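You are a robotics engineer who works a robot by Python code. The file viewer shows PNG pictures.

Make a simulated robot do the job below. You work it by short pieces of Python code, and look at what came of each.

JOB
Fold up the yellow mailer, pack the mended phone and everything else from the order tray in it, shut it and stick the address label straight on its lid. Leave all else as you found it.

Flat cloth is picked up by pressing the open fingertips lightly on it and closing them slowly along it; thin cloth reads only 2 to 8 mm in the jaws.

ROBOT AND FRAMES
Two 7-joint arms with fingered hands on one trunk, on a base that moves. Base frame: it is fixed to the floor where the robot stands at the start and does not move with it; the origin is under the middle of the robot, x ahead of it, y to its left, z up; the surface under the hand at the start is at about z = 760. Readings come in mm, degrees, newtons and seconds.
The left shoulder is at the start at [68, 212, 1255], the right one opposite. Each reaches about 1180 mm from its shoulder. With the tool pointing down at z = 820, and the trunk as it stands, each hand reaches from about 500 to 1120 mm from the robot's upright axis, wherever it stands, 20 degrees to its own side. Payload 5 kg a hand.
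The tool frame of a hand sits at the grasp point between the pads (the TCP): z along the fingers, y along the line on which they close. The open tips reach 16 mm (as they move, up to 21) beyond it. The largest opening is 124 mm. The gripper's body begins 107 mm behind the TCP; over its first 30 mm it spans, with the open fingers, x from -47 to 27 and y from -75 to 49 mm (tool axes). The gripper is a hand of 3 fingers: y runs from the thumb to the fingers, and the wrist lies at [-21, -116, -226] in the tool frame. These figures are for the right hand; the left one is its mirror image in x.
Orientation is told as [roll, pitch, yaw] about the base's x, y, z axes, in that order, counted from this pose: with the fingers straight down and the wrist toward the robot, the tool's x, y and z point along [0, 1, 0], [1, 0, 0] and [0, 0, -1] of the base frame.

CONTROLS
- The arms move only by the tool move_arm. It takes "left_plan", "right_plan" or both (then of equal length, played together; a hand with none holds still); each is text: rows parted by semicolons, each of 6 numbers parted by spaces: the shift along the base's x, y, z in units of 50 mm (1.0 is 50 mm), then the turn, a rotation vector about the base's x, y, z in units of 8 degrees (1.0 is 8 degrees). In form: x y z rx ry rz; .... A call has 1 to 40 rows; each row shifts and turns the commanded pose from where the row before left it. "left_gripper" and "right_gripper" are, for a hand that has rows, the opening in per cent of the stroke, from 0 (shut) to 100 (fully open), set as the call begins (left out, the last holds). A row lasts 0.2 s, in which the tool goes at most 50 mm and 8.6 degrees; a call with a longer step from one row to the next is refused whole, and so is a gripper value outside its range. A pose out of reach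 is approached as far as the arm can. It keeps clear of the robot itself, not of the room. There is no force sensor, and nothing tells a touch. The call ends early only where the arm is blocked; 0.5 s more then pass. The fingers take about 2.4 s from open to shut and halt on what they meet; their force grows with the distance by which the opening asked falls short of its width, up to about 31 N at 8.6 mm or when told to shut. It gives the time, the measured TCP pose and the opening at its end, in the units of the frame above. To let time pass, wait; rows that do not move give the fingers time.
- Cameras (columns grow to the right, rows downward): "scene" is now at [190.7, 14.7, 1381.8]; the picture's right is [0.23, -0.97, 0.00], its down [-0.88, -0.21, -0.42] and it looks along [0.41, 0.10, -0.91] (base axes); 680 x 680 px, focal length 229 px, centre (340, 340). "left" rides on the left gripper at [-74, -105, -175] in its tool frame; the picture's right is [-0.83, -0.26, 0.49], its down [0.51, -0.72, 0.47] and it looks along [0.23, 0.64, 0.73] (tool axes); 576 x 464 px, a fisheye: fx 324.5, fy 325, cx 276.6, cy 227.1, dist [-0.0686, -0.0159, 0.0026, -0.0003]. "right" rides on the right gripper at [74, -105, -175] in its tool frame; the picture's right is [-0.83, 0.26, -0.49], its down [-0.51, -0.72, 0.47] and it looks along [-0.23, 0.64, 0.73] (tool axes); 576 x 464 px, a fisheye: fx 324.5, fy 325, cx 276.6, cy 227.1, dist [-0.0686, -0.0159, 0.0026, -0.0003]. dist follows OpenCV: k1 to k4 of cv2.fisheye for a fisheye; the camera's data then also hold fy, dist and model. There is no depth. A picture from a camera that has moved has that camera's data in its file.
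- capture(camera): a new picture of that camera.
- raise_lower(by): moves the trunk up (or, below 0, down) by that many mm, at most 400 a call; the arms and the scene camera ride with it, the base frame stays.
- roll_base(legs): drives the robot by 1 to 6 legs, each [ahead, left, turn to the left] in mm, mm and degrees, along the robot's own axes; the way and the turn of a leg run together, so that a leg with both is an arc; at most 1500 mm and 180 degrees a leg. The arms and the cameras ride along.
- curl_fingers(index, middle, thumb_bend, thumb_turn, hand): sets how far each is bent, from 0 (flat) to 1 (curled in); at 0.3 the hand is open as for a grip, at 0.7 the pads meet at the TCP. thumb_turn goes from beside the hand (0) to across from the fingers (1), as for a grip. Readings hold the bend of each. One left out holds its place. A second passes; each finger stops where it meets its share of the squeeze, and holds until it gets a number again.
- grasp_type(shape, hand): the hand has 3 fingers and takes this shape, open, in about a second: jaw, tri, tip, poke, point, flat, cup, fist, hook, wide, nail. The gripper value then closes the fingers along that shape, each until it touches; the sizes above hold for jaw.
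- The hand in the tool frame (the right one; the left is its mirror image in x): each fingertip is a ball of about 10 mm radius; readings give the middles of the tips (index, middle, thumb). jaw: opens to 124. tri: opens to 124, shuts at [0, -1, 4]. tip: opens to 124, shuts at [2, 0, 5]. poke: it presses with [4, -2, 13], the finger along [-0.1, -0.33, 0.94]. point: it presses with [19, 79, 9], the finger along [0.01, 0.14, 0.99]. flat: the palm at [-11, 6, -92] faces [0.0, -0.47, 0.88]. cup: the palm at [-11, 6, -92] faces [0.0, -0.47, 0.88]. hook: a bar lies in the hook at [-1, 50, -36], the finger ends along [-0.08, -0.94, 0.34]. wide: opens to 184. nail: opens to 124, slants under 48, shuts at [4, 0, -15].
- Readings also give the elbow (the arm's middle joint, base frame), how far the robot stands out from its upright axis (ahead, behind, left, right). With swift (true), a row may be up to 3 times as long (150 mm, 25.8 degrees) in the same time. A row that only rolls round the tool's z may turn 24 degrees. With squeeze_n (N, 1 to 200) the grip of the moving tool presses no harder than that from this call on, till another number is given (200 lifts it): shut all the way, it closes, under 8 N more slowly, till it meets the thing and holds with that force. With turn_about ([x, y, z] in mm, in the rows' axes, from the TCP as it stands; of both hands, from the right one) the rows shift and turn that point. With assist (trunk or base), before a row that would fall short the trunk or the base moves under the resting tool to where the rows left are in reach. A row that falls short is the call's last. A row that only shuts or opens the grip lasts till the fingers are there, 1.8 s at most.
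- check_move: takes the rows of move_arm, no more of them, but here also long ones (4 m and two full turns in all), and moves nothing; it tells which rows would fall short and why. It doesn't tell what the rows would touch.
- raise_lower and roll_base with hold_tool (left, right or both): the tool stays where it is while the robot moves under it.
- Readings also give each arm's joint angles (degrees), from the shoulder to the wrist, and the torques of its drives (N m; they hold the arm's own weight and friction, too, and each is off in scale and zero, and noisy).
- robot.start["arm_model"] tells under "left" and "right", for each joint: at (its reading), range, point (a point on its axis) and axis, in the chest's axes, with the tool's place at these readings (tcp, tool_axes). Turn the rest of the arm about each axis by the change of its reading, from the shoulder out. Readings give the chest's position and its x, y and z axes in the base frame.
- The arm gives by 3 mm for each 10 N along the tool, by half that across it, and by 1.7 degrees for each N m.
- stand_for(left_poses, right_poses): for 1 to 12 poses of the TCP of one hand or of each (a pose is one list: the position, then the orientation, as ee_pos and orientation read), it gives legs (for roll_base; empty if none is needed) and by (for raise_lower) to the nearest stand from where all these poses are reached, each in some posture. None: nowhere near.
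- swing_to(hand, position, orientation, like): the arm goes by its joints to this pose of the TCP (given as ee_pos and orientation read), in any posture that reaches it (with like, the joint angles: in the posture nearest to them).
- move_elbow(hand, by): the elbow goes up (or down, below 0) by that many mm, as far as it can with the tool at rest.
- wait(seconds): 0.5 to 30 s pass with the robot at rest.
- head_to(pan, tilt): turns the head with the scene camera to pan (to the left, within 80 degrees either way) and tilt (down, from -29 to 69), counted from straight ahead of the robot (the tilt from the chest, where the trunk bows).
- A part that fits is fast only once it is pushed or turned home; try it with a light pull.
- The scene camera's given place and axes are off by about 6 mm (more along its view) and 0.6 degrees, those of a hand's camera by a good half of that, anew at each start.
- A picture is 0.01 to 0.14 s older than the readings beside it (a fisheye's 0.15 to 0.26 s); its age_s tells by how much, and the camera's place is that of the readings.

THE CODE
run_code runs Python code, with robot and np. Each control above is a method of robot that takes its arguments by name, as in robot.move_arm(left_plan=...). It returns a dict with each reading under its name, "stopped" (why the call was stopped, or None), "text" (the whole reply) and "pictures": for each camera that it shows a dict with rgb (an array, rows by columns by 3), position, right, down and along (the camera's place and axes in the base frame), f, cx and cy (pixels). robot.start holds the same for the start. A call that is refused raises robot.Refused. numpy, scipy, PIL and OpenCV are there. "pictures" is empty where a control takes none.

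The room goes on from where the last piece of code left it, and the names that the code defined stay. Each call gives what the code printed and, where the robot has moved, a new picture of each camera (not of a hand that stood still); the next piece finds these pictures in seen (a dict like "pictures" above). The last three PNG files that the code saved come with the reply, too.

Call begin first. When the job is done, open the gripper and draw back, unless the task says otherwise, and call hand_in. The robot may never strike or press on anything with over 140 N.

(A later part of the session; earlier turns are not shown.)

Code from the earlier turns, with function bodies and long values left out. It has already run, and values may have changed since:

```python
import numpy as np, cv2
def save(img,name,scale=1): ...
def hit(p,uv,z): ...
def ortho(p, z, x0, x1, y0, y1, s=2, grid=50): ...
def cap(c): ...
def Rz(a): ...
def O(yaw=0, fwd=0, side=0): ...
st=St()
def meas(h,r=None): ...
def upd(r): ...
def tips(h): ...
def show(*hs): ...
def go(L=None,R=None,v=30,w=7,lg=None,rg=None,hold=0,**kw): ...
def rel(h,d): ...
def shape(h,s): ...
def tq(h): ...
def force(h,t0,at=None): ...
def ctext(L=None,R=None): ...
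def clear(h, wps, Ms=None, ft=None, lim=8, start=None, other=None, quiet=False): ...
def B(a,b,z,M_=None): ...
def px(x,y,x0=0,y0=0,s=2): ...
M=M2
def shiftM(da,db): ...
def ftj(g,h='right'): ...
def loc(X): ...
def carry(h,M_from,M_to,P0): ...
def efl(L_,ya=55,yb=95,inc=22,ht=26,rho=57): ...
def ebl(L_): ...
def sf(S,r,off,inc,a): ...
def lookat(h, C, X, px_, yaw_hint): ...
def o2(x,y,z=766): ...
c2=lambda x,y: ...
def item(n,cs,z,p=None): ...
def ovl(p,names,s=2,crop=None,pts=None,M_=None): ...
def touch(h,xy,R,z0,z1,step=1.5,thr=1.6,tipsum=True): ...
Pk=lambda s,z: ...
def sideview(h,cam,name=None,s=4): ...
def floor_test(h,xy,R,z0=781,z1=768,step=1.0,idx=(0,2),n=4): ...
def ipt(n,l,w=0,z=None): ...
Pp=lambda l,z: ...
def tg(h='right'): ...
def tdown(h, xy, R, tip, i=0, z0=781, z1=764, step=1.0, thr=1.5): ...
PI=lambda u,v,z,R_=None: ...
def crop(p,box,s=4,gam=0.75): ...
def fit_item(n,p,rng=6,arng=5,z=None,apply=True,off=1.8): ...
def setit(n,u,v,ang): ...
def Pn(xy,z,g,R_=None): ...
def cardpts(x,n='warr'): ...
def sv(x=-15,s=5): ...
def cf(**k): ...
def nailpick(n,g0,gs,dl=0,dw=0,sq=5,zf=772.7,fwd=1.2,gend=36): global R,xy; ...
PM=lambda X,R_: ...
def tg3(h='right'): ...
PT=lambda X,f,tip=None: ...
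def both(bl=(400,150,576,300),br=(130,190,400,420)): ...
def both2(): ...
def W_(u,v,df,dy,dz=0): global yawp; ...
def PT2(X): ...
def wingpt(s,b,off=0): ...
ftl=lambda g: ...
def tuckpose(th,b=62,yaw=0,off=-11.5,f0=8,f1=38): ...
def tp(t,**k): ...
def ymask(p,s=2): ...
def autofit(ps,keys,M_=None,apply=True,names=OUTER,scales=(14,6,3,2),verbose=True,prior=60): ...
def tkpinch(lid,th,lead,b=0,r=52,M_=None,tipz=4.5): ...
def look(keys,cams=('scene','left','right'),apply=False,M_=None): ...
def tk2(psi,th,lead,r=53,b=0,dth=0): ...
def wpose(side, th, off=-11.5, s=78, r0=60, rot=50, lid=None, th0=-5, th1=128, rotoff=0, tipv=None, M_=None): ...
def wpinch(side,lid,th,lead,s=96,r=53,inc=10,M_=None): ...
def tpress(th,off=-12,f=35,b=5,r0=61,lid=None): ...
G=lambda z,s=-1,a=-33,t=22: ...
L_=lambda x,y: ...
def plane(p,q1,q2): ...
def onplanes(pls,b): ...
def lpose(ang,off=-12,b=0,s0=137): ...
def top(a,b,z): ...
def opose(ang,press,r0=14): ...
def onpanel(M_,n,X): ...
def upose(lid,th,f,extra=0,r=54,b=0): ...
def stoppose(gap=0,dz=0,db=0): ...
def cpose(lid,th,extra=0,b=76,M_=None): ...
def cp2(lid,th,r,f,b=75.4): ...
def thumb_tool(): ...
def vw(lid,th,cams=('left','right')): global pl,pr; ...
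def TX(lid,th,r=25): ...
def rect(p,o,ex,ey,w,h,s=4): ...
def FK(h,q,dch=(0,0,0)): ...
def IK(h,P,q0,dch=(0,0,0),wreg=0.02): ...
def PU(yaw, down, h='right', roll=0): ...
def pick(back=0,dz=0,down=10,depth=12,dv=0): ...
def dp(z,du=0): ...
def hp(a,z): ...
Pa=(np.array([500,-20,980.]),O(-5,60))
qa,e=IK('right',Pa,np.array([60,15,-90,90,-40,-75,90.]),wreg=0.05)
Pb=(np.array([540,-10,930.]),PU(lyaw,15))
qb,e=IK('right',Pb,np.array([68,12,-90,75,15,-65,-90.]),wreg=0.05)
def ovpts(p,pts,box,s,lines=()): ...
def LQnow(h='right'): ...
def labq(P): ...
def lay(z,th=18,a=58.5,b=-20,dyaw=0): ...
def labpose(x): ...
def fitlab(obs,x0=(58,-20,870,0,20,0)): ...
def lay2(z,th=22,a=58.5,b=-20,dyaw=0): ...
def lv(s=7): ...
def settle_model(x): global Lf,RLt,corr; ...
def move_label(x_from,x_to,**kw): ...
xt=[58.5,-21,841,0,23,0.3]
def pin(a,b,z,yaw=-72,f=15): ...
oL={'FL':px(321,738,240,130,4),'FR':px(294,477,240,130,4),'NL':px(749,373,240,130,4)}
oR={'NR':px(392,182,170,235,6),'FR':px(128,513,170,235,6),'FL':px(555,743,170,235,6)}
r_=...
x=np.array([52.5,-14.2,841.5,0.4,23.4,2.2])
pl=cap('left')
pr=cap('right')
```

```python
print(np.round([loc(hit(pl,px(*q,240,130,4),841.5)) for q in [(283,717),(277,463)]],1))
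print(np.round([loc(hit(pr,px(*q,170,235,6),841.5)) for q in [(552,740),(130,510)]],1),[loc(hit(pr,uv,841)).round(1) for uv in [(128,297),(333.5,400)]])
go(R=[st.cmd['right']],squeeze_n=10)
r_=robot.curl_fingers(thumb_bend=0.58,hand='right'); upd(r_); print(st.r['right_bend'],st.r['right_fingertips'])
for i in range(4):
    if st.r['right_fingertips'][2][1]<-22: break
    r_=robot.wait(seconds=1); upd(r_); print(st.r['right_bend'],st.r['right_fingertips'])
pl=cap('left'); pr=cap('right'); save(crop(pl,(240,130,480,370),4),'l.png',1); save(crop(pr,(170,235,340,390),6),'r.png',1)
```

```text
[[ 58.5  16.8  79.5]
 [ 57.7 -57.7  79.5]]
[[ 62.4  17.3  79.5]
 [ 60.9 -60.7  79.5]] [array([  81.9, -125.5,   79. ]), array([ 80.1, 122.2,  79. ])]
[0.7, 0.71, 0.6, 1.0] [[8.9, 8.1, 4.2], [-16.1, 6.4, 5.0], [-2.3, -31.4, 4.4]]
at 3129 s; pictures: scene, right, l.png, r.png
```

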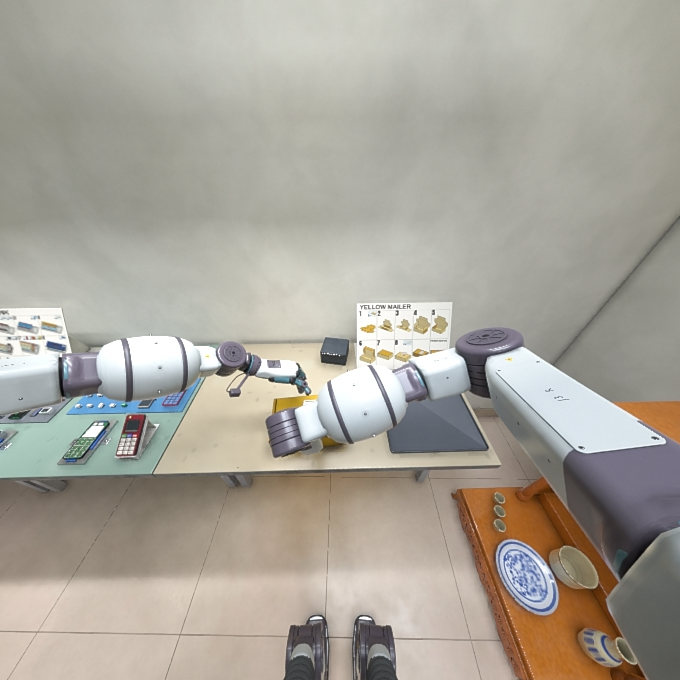

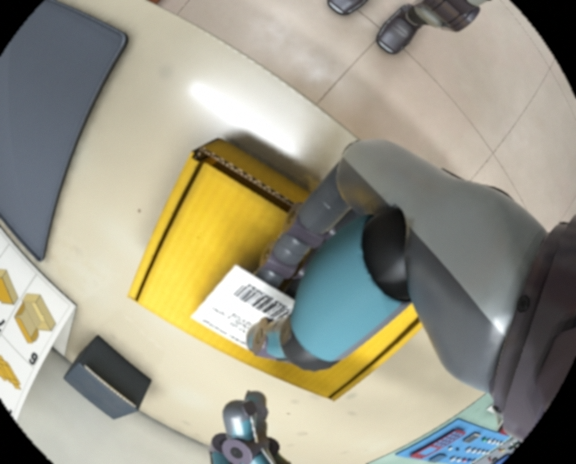

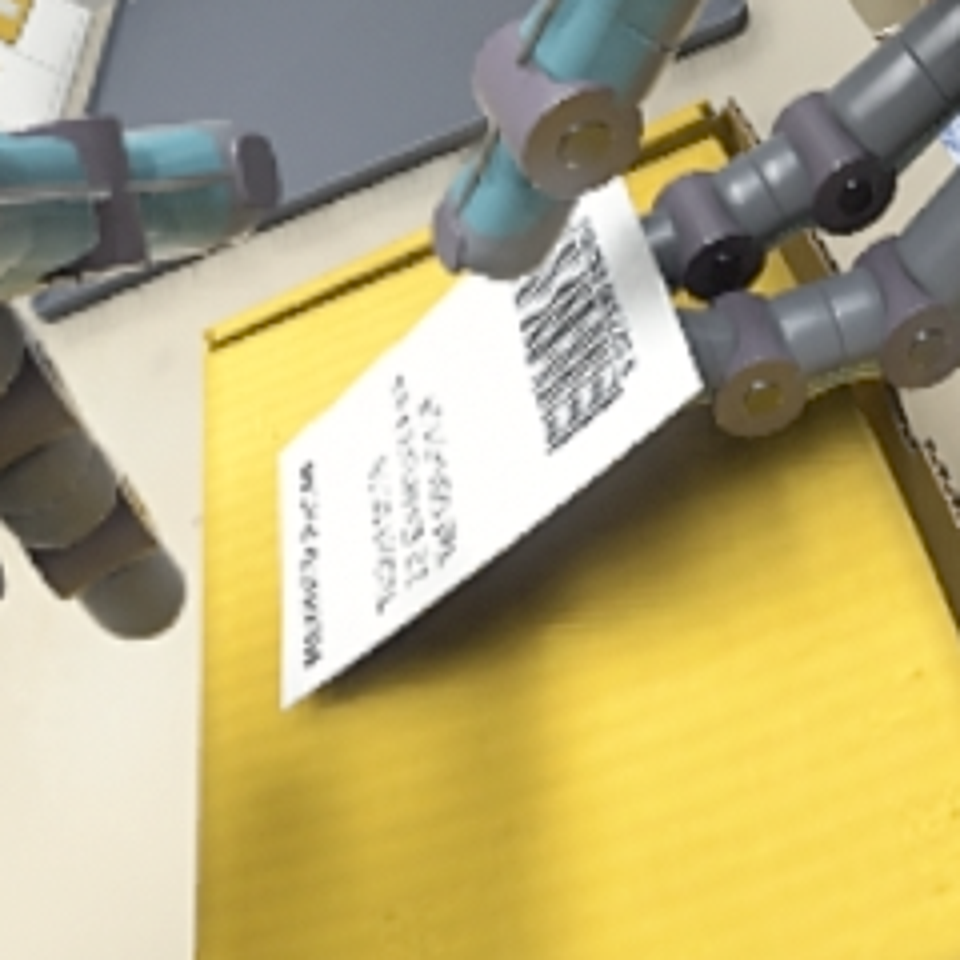

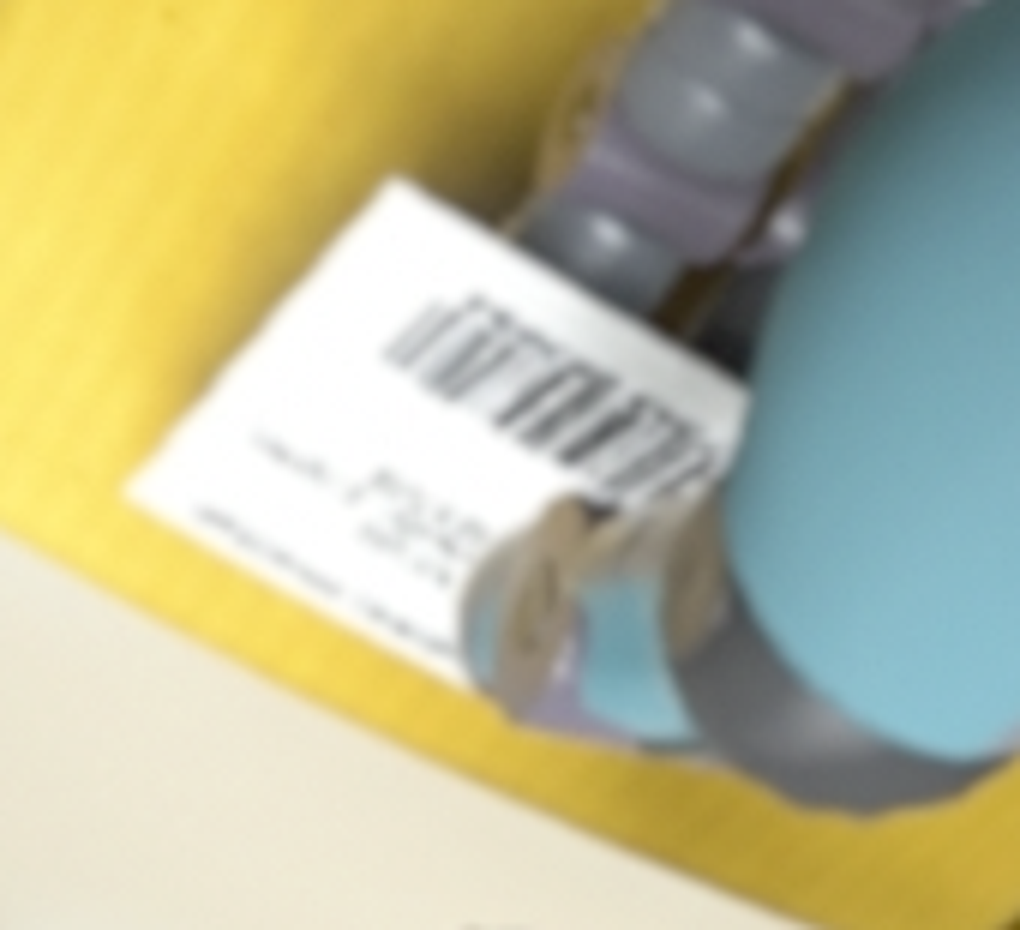

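```python
Rm=Rz(M['yaw'])
go(R=[rel('right',Rm@[-11,0,-1])],v=3,hold=2)
pl0=cap('left'); save(crop(pl0,(240,130,480,370),4),'l0.png',1)
f0=np.round([loc(hit(pl0,px(*q,240,130,4),841.5)) for q in [(283,712)]],1)
print([loc(t).round(1) for t in tips('right')])
```

```text
[array([-50.8, -36.2, 110.5]), array([-48.4, -11.3, 109.5]), array([-32.7, -22.7, 144.7])]
at 3131 s; pictures: scene, right, l0.png
```

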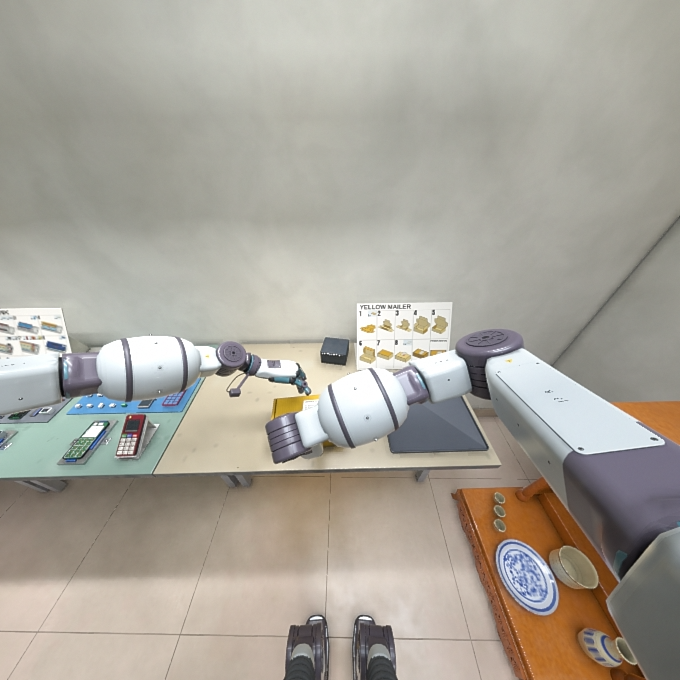

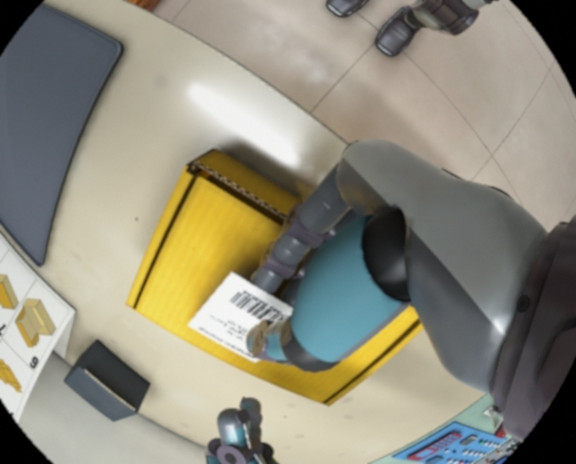

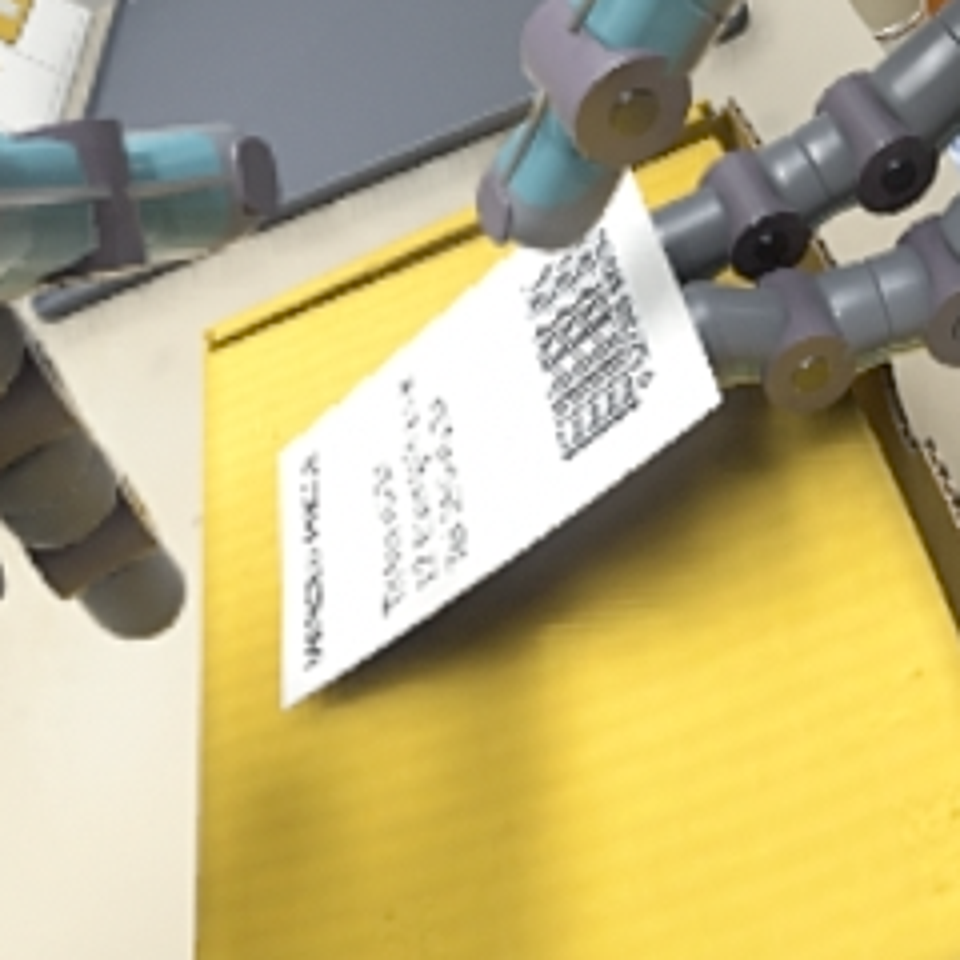

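```python
go(R=[rel('right',Rm@[-8,0,-3]),rel('right',Rm@[-40,0,-1])],v=11,hold=4)
pl=cap('left'); pr=cap('right'); save(crop(pl,(240,130,480,370),4),'l.png',1)
save(ortho(pl,839.5,230,440,-90,200,4,grid=50),'o1.png',1)
```

```text
at 3133 s; pictures: scene, right, l.png, o1.png
```

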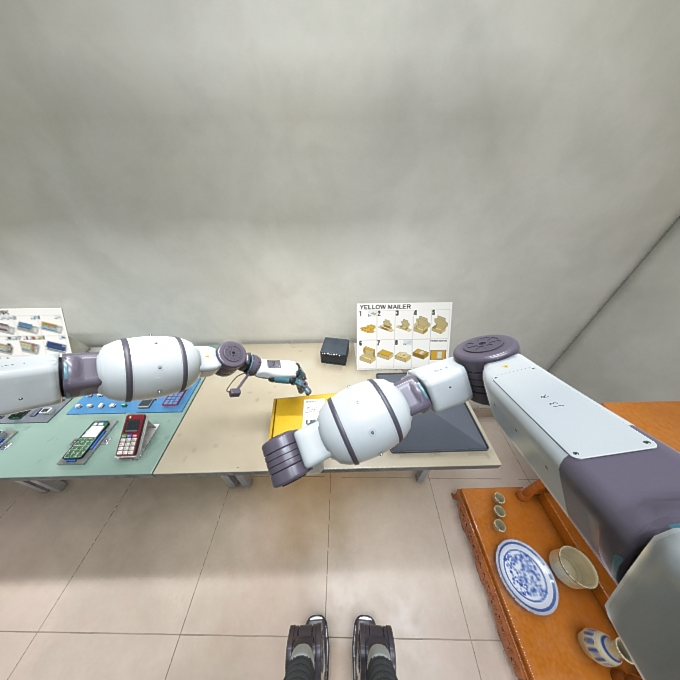

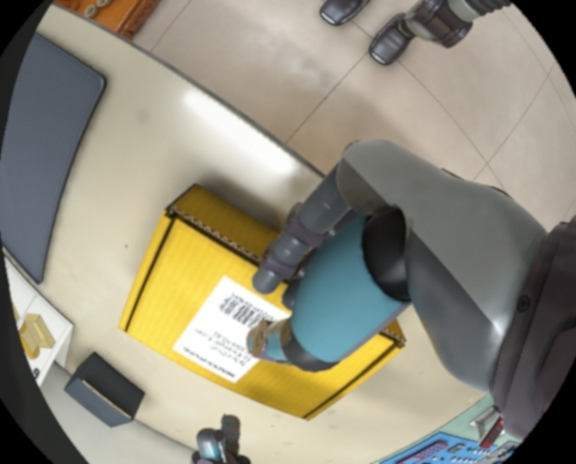

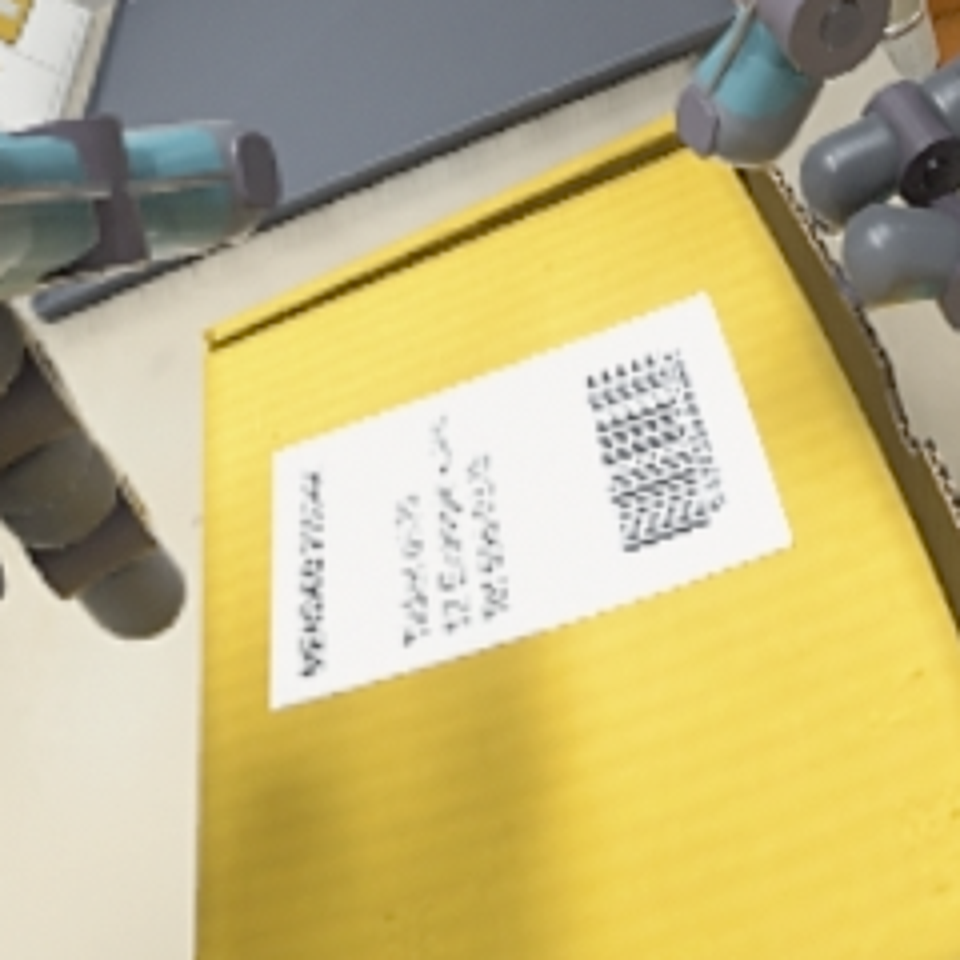

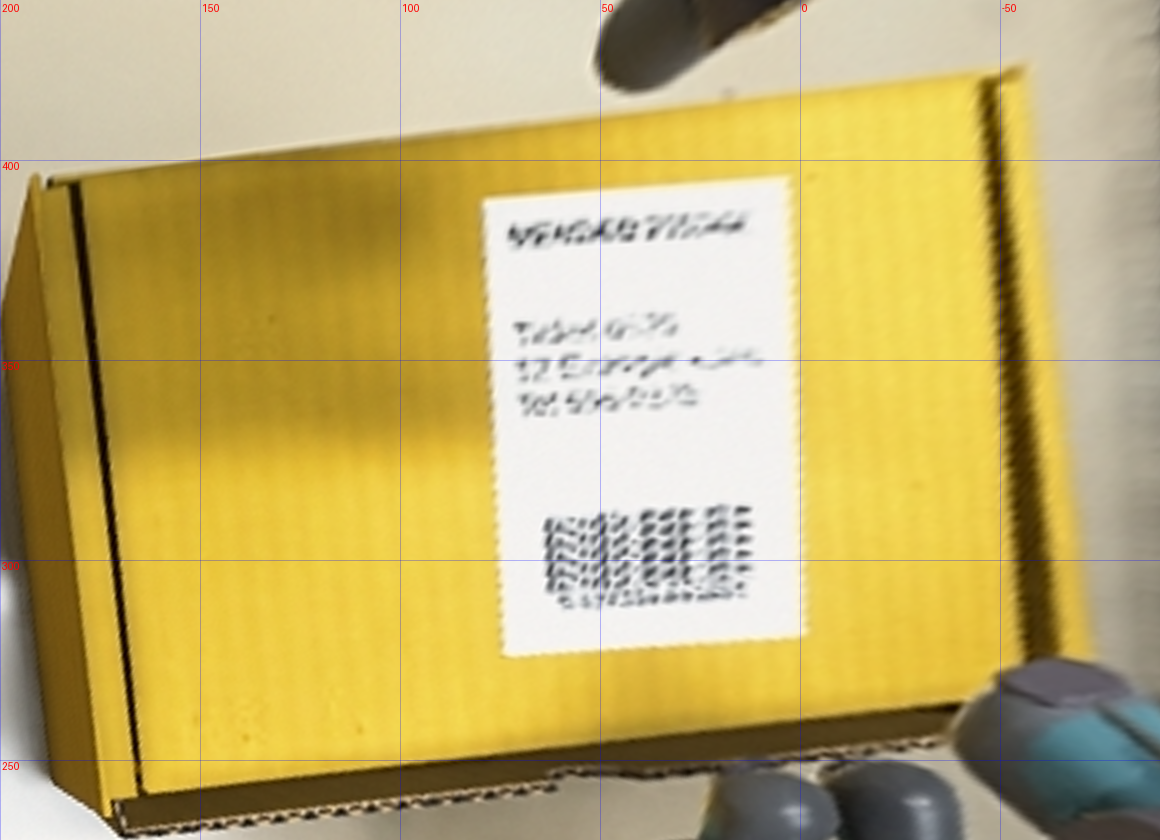

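```python
go(L=[pin(62,60,930),pin(70,170,930)],v=20,squeeze_n=200)
wr=[rel('right',[0,0,70]),(np.array([400,10,960.]),PU(0,22)),Pb]+[FK('right',qb+(qa-qb)*t)[:2] for t in np.linspace(0,1,10)[1:-1]]+[Pa]
print(ctext(R=wr)); d=clear('right',wr,ft=ftj(25),lim=40)
print('left',meas('left')[0],tips('left'))
# distance of the right hand/camera to the left hand along the way
hl=np.array([q[1] if not isinstance(q,np.ndarray) else q for q in [meas('left')[0]]+list(tips('left'))+[meas('left')[0]+meas('left')[1]@[-74,-105,-175]]]) if False else np.array([meas('left')[0]]+list(tips('left'))+[meas('left')[0]+meas('left')[1]@np.array([-74,-105,-175.])])
print([int(min(np.linalg.norm(hl-(w_[0]+w_[1]@np.array(q)),axis=1).min() for q in [(0,0,0),(74,-105,-175),(-21,-116,-226),(0,40,-80)])) for w_ in wr])
```

```text
every row is in reach
None
right near: {'F/f0': (30, 0), 'lid/f0': (39, 0), 'tuck/f0': (39, 0), 'F/tip0': (20, 0), 'lid/tip0': (29, 0), 'tuck/tip0': (29, 0), 'F/f1': (26, 0), 'lid/f1': (36, 0), 'tuck/f1': (36, 0), 'F/tip1': (18, 0), 'lid/tip1': (27, 0), 'tuck/tip1': (27, 0)}
left [377.2 253.9 931.9] [[379.4 240.9 928.4]
 [383.8 275.5 986.2]
 [339.3 206.2 978. ]]
[207, 199, 206, 203, 202, 203, 206, 210, 192, 168, 148, 139]
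at 3135 s; pictures: scene, left
```

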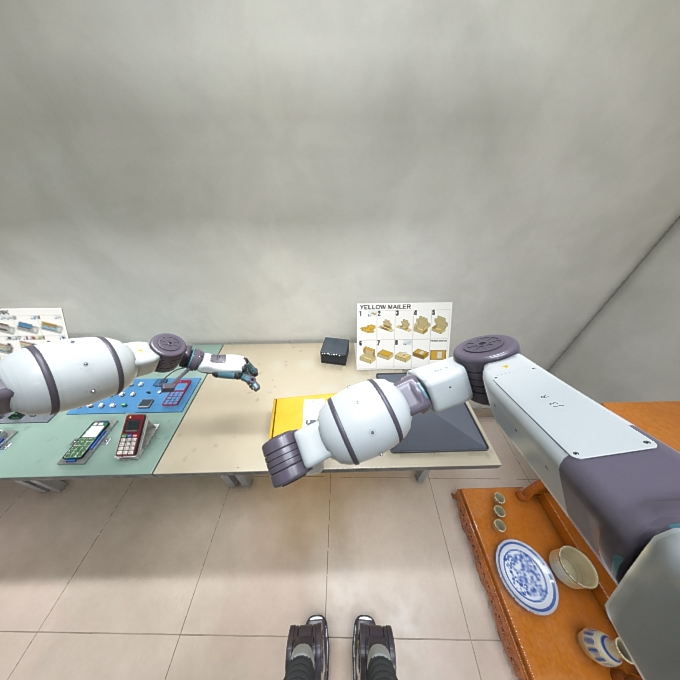

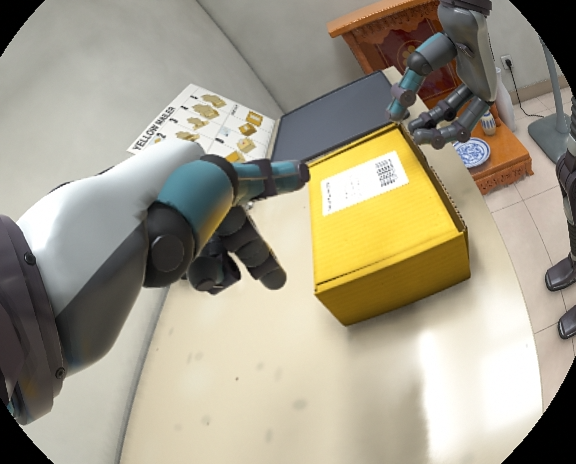

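```python
go(R=wr[:1],v=15); go(R=wr[1:3],v=25,squeeze_n=200)
go(R=wr[3:],v=20,w=6); show('right')
shape('right','jaw')
go(R=[(np.array([400,-70,960.]),O(5,10))],v=25,rg=58,hold=4); show('right')
pr=cap('right'); pl=cap('left'); psn=cap('scene')
def lidview(p,s=4):
    o=B(100,140,0); o[2]=841.5+0.044*(100-60); ex=Rz(M['yaw'])@[0,-1,0]; ey=Rz(M['yaw'])@np.array([-1,0,-0.044])
    return rect(p,o,ex,ey,280,200,s)
save(lidview(pr),'r.png',1); save(lidview(pl),'l.png',1)
```

```text
right pos [500.3 -19.1 981.1] err [0.3 0.9 1.1] rerr [ 0.  -0.7  0.3] gap 25.8 tips [[508.7, -10.9, 986.1], [506.5, -35.8, 984.2], [488.2, -20.4, 952.6]] q [43.3, 22.4, -70.1, 98.7, -57.4, -71.0, 91.7] elb [  45.2 -415.9 1007.1]
right pos [397.8 -68.5 960.5] err [-2.2  1.5  0.5] rerr [-0.  -0.8  0.4] gap 71.5 tips [[441.9, -55.9, 963.5], [444.2, -79.5, 964.2], [351.9, -72.6, 947.9]] q [48.3, 32.4, -60.2, 117.3, 10.5, -81.7, 60.2] elb [  60.4 -494.7 1063.1]
at 3151 s; pictures: scene, right, r.png, l.png
```

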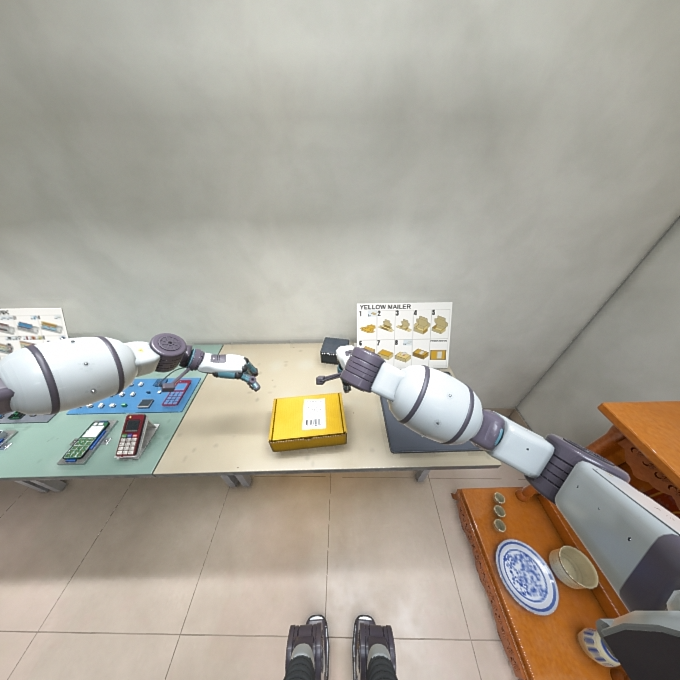

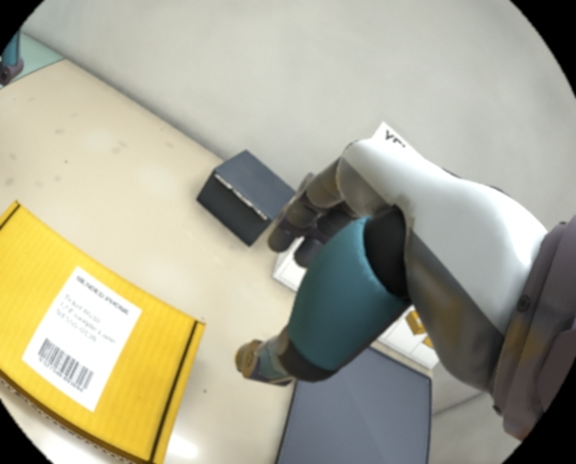

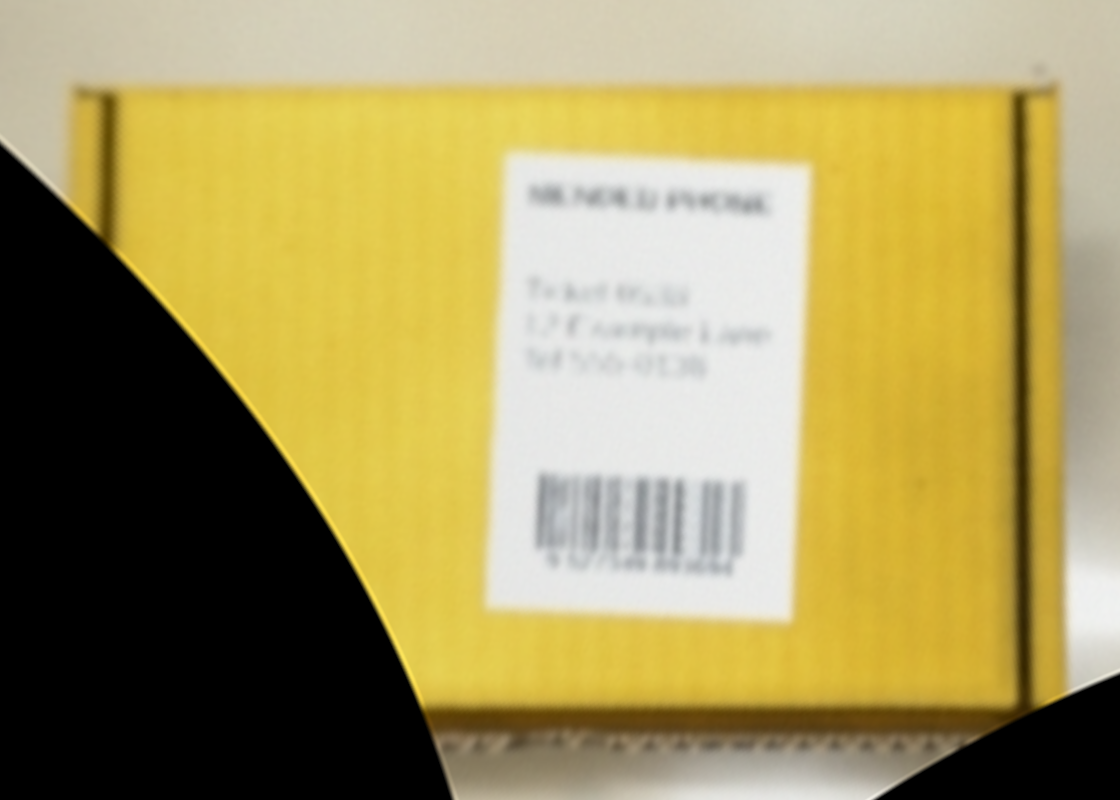

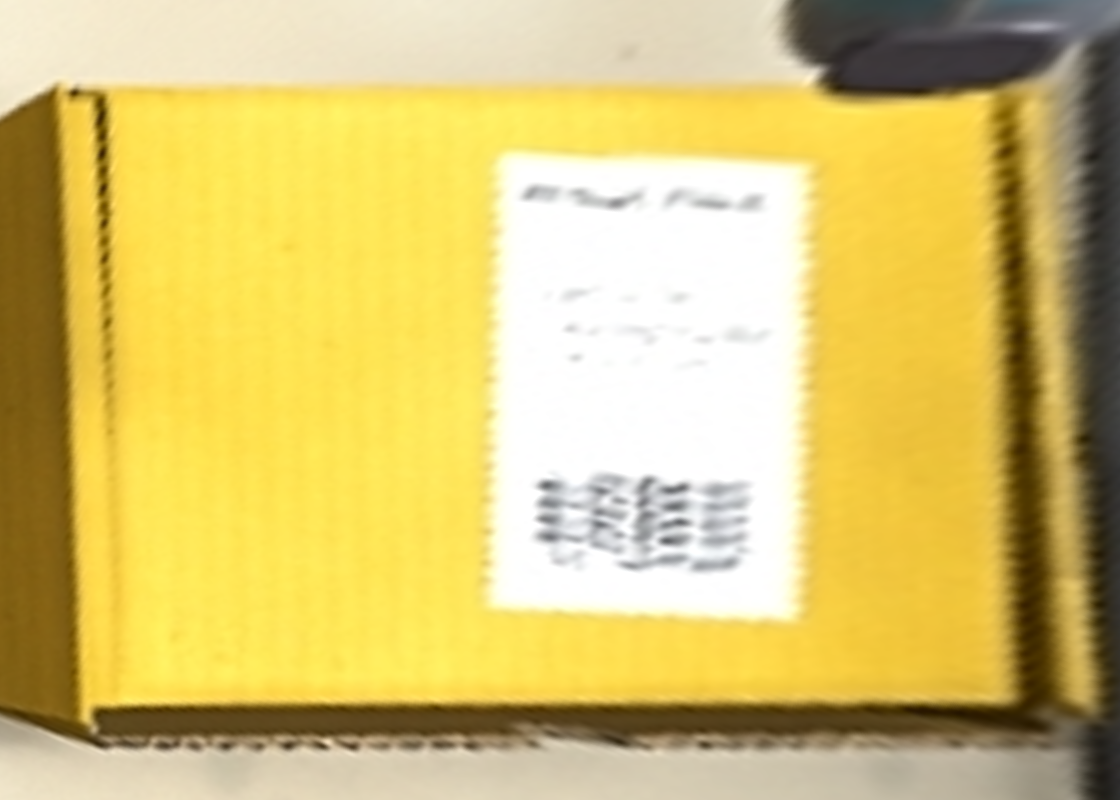

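```python
fj=np.array(ftj(58)); P=meas('right'); fjm=np.array([P[1].T@(t-P[0]) for t in tips('right')]); print(fjm.round(1))
def lp(dz,dyaw=0,a=3.5,b=-22,f=3.4):
    R_=O(M['yaw']+dyaw,f); c=((fjm[0]+fjm[1])/2+fjm[2])/2
    return (B(a,b,841.5+0.044*(a-60)+10+dz)-R_@c,R_)
wps=[lp(60,-2.7),lp(8,-2.7)]
clear('right',wps,ft=ftj(58),lim=8)
go(R=wps,v=20,hold=2)
def hts(): return [round(float(t[2]-10-(841.5+0.044*(loc(t)[0]-60))),1) for t in tips('right')]
print(hts(),[loc(t).round(1) for t in tips('right')]); t0=tq('right')
for dz in (3,1,-0.5):
    go(R=[lp(dz,-2.7)],v=2,hold=2); print(dz,hts(),np.round(force('right',t0),1))
pl=cap('left'); save(crop(pl,(300,110,440,240),7),'l.png',1)
```

```text
[[  8.4  44.9   5.5]
 [-15.3  45.1   4.9]
 [  0.3 -47.6   3.7]]
right near: {}
[8.9, 9.4, 8.2] [array([ 49.1, -11.9,  97.9]), array([ 48.3, -35.6,  98.4]), array([-43.5, -16. ,  93.2])]
3 [3.5, 4.1, 2.9] [ 0.3  0.1 -0.6]
1 [3.1, 3.6, 2.8] [-0.3 -0.1  3.2]
-0.5 [2.5, 3.1, 3.6] [-0.6 -0.   4.3]
at 3158 s; pictures: scene, right, l.png
```

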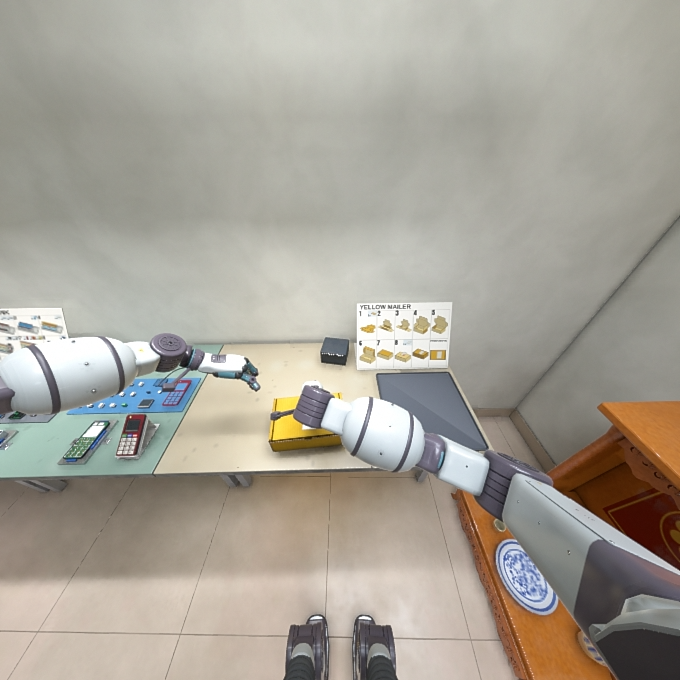

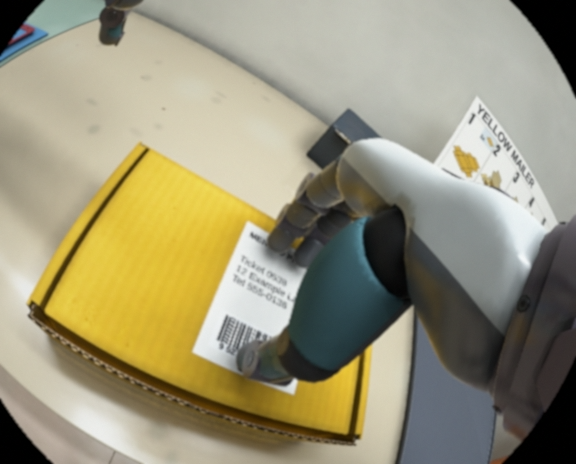

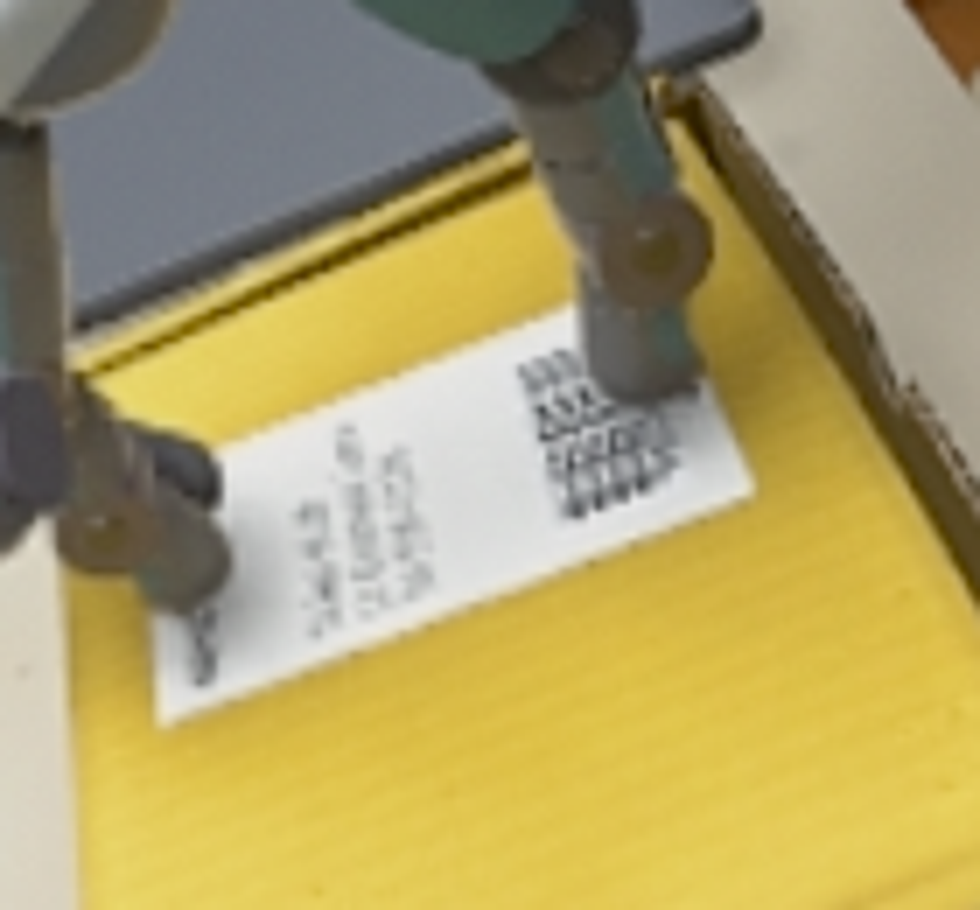

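```python
pr0=cap('right'); pl0=cap('left')
go(R=[lp(0.5,-2.7),lp(0.5,0.5,a=2)],v=1,w=0.6,hold=2); print(hts(),np.round(force('right',t0),1),[loc(t).round(1) for t in tips('right')])
go(R=[lp(12,0.5,a=2)],v=3); go(R=[(np.array([385,-60,950.]),O(5,14))],v=25,hold=3)
pr=cap('right'); pl=cap('left')
save(lidview(pr),'r.png',1); save(lidview(pl),'l.png',1)
```

```text
[4.1, 4.7, 4.2] [-1.7  0.   4.1] [array([ 47.2, -11. ,  93. ]), array([ 47.6, -34.7,  93.6]), array([-45.4, -20.8,  89.1])]
at 3164 s; pictures: scene, right, r.png, l.png
```

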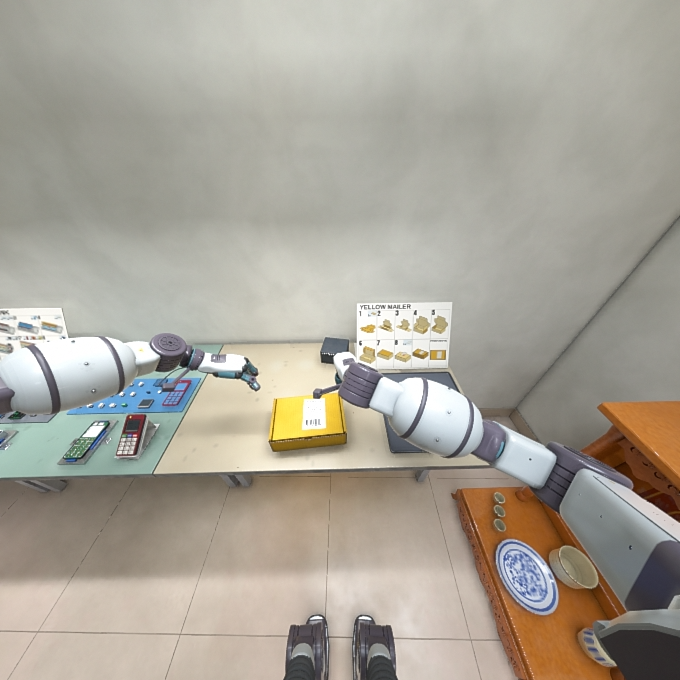

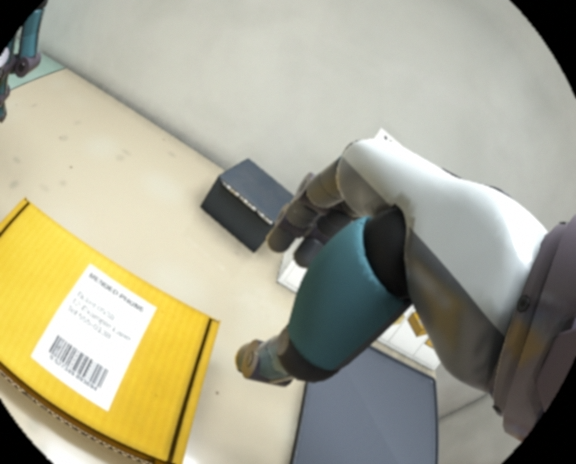

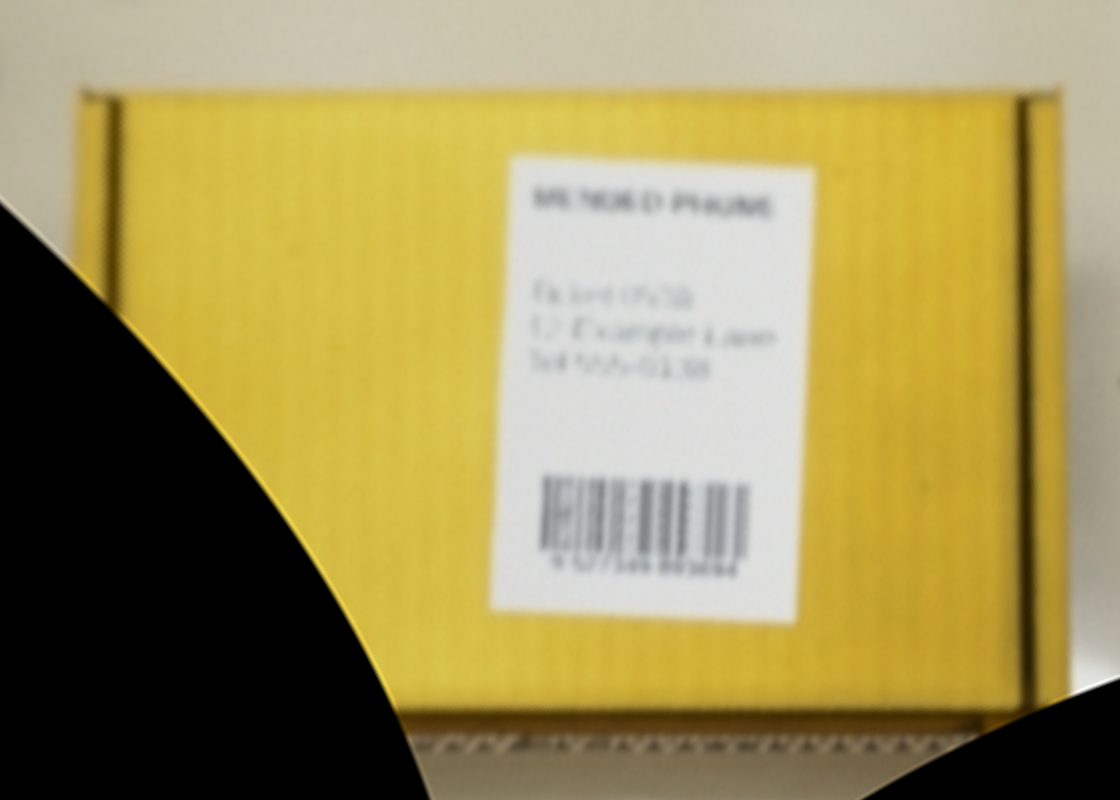

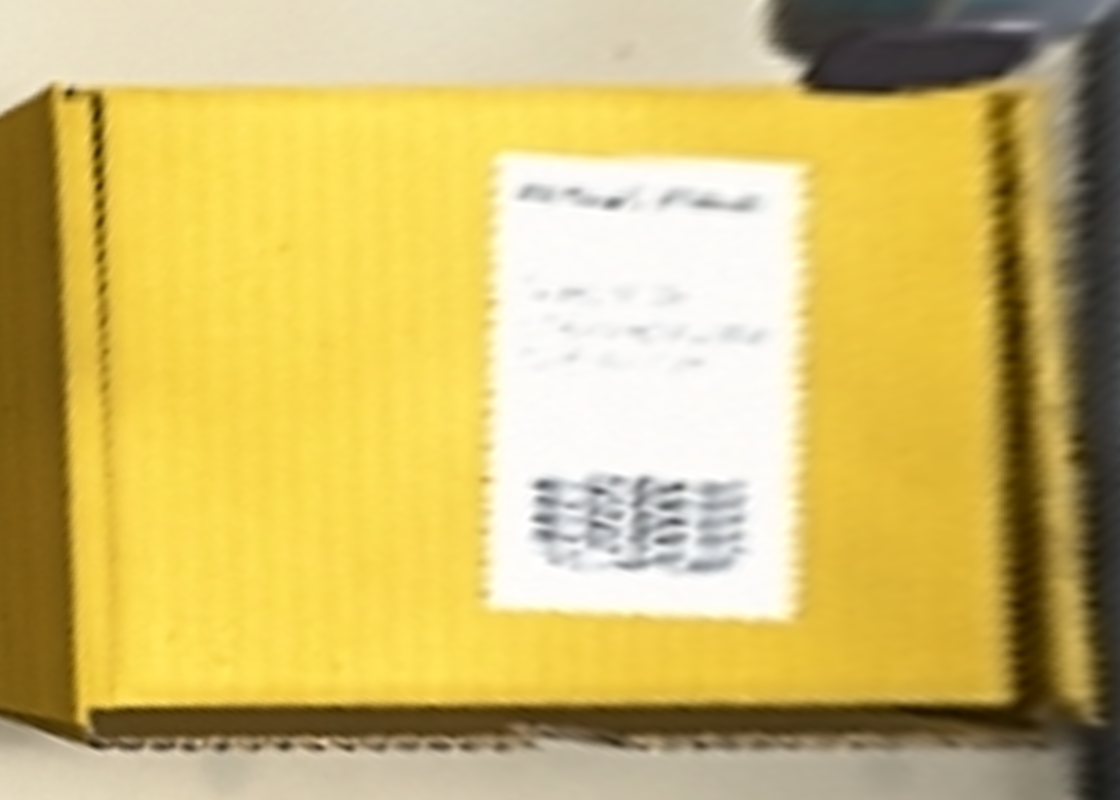

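```python
f100=np.array(ftj(100))
def pp(a,b,dz,dyaw=0,f=28,about_=None):
    R_=O(M['yaw'],f); X=B(a,b,841.5+0.044*(a-60)+10+dz); P=(X-R_@((f100[0]+f100[1])/2),R_)
    if dyaw:
        c=B(3.5,-22,840); Q=Rz(dyaw); P=(c+Q@(P[0]-c),Q@P[1])
    return P
wps=[pp(-30,-20,90),pp(-30,-20,10)]
print(ctext(R=wps)); d=clear('right',wps+[pp(-30,-20,0)],ft=ftj(100),lim=15)
go(R=wps[:1],v=20,rg=100,hold=3); go(R=wps[1:],v=15,hold=2)
print(hts()[:2],[loc(t).round(1) for t in tips('right')]); t0=tq('right')
for dz in (3,1,-1,-2.5):
    go(R=[pp(-30,-20,dz)],v=2,hold=2); fz=force('right',t0); print(dz,hts()[:2],np.round(fz,1))
    if fz[2]>2: break
dzc=dz
pl=cap('left'); save(crop(pl,(300,110,440,240),7),'l.png',1)
```

```text
every row is in reach
None
right near: {'lid/tip0': (3, 2), 'lid/tip1': (3, 2), 'table/tip2': (11, 2)}
[12.9, 11.8] [array([-33.6,  -6.7,  98.2]), array([-32.8, -30.7,  97.2]), array([-160.6,  -15.9,   30.7])]
3 [5.8, 4.7] [-0.5  0.4  0.3]
1 [3.7, 2.6] [ 0.5  0.6 -0.4]
-1 [2.4, 1.3] [ 1.2  0.7 -1.4]
-2.5 [0.9, -0.4] [ 2.5  2.  -1.5]
at 3175 s; pictures: scene, right, l.png
```

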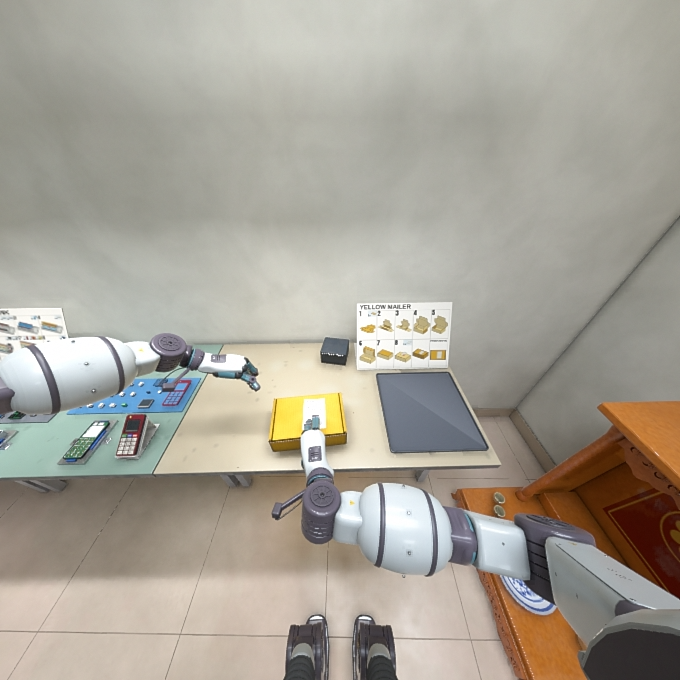

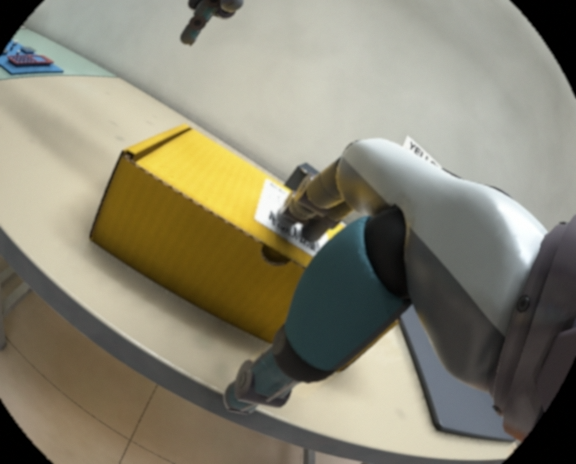

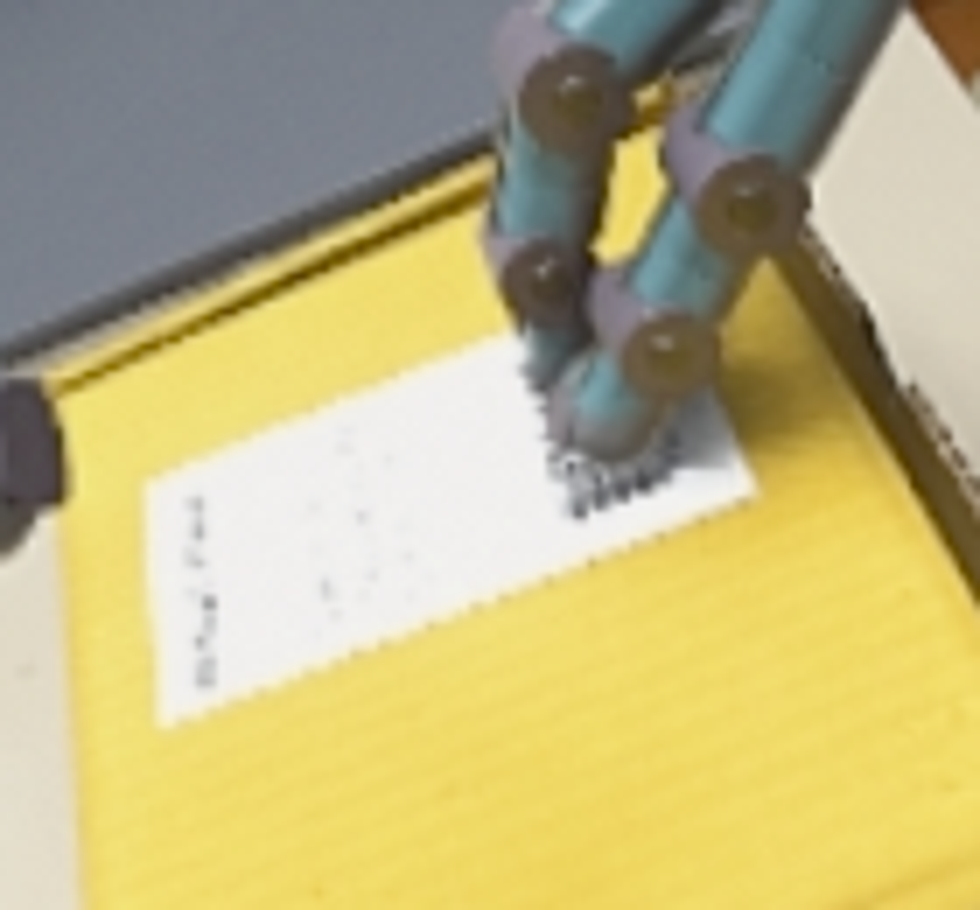

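```python
go(R=[pp(-30,-20,-5.5)],v=2,hold=2); print(hts()[:2],np.round(force('right',t0),1),[loc(t).round(1) for t in tips('right')])
go(R=[pp(-30,-24,-5.5,dyaw=3)],v=1,w=0.6,hold=2); print(hts()[:2],np.round(force('right',t0),1),[loc(t).round(1) for t in tips('right')])
go(R=[pp(-30,-24,10,dyaw=3)],v=3); go(R=[pp(-30,-24,110),(np.array([375,-50,950.]),O(5,16))],v=25,hold=3)
pr=cap('right'); pl=cap('left')
save(lidview(pr),'r.png',1); save(lidview(pl),'l.png',1)
```

```text
[-0.3, -1.2] [1.5 0.2 2.7] [array([-33.4,  -7.5,  85.1]), array([-31.7, -31.3,  84.3]), array([-160. ,  -15.6,   16.5])]
[-1.9, 2.1] [2.  3.9 9. ] [array([-37.2, -12.9,  83.3]), array([-31.7, -35.6,  87.6]), array([-158.5,  -26.9,   19.1])]
at 3186 s; pictures: scene, right, r.png, l.png
```

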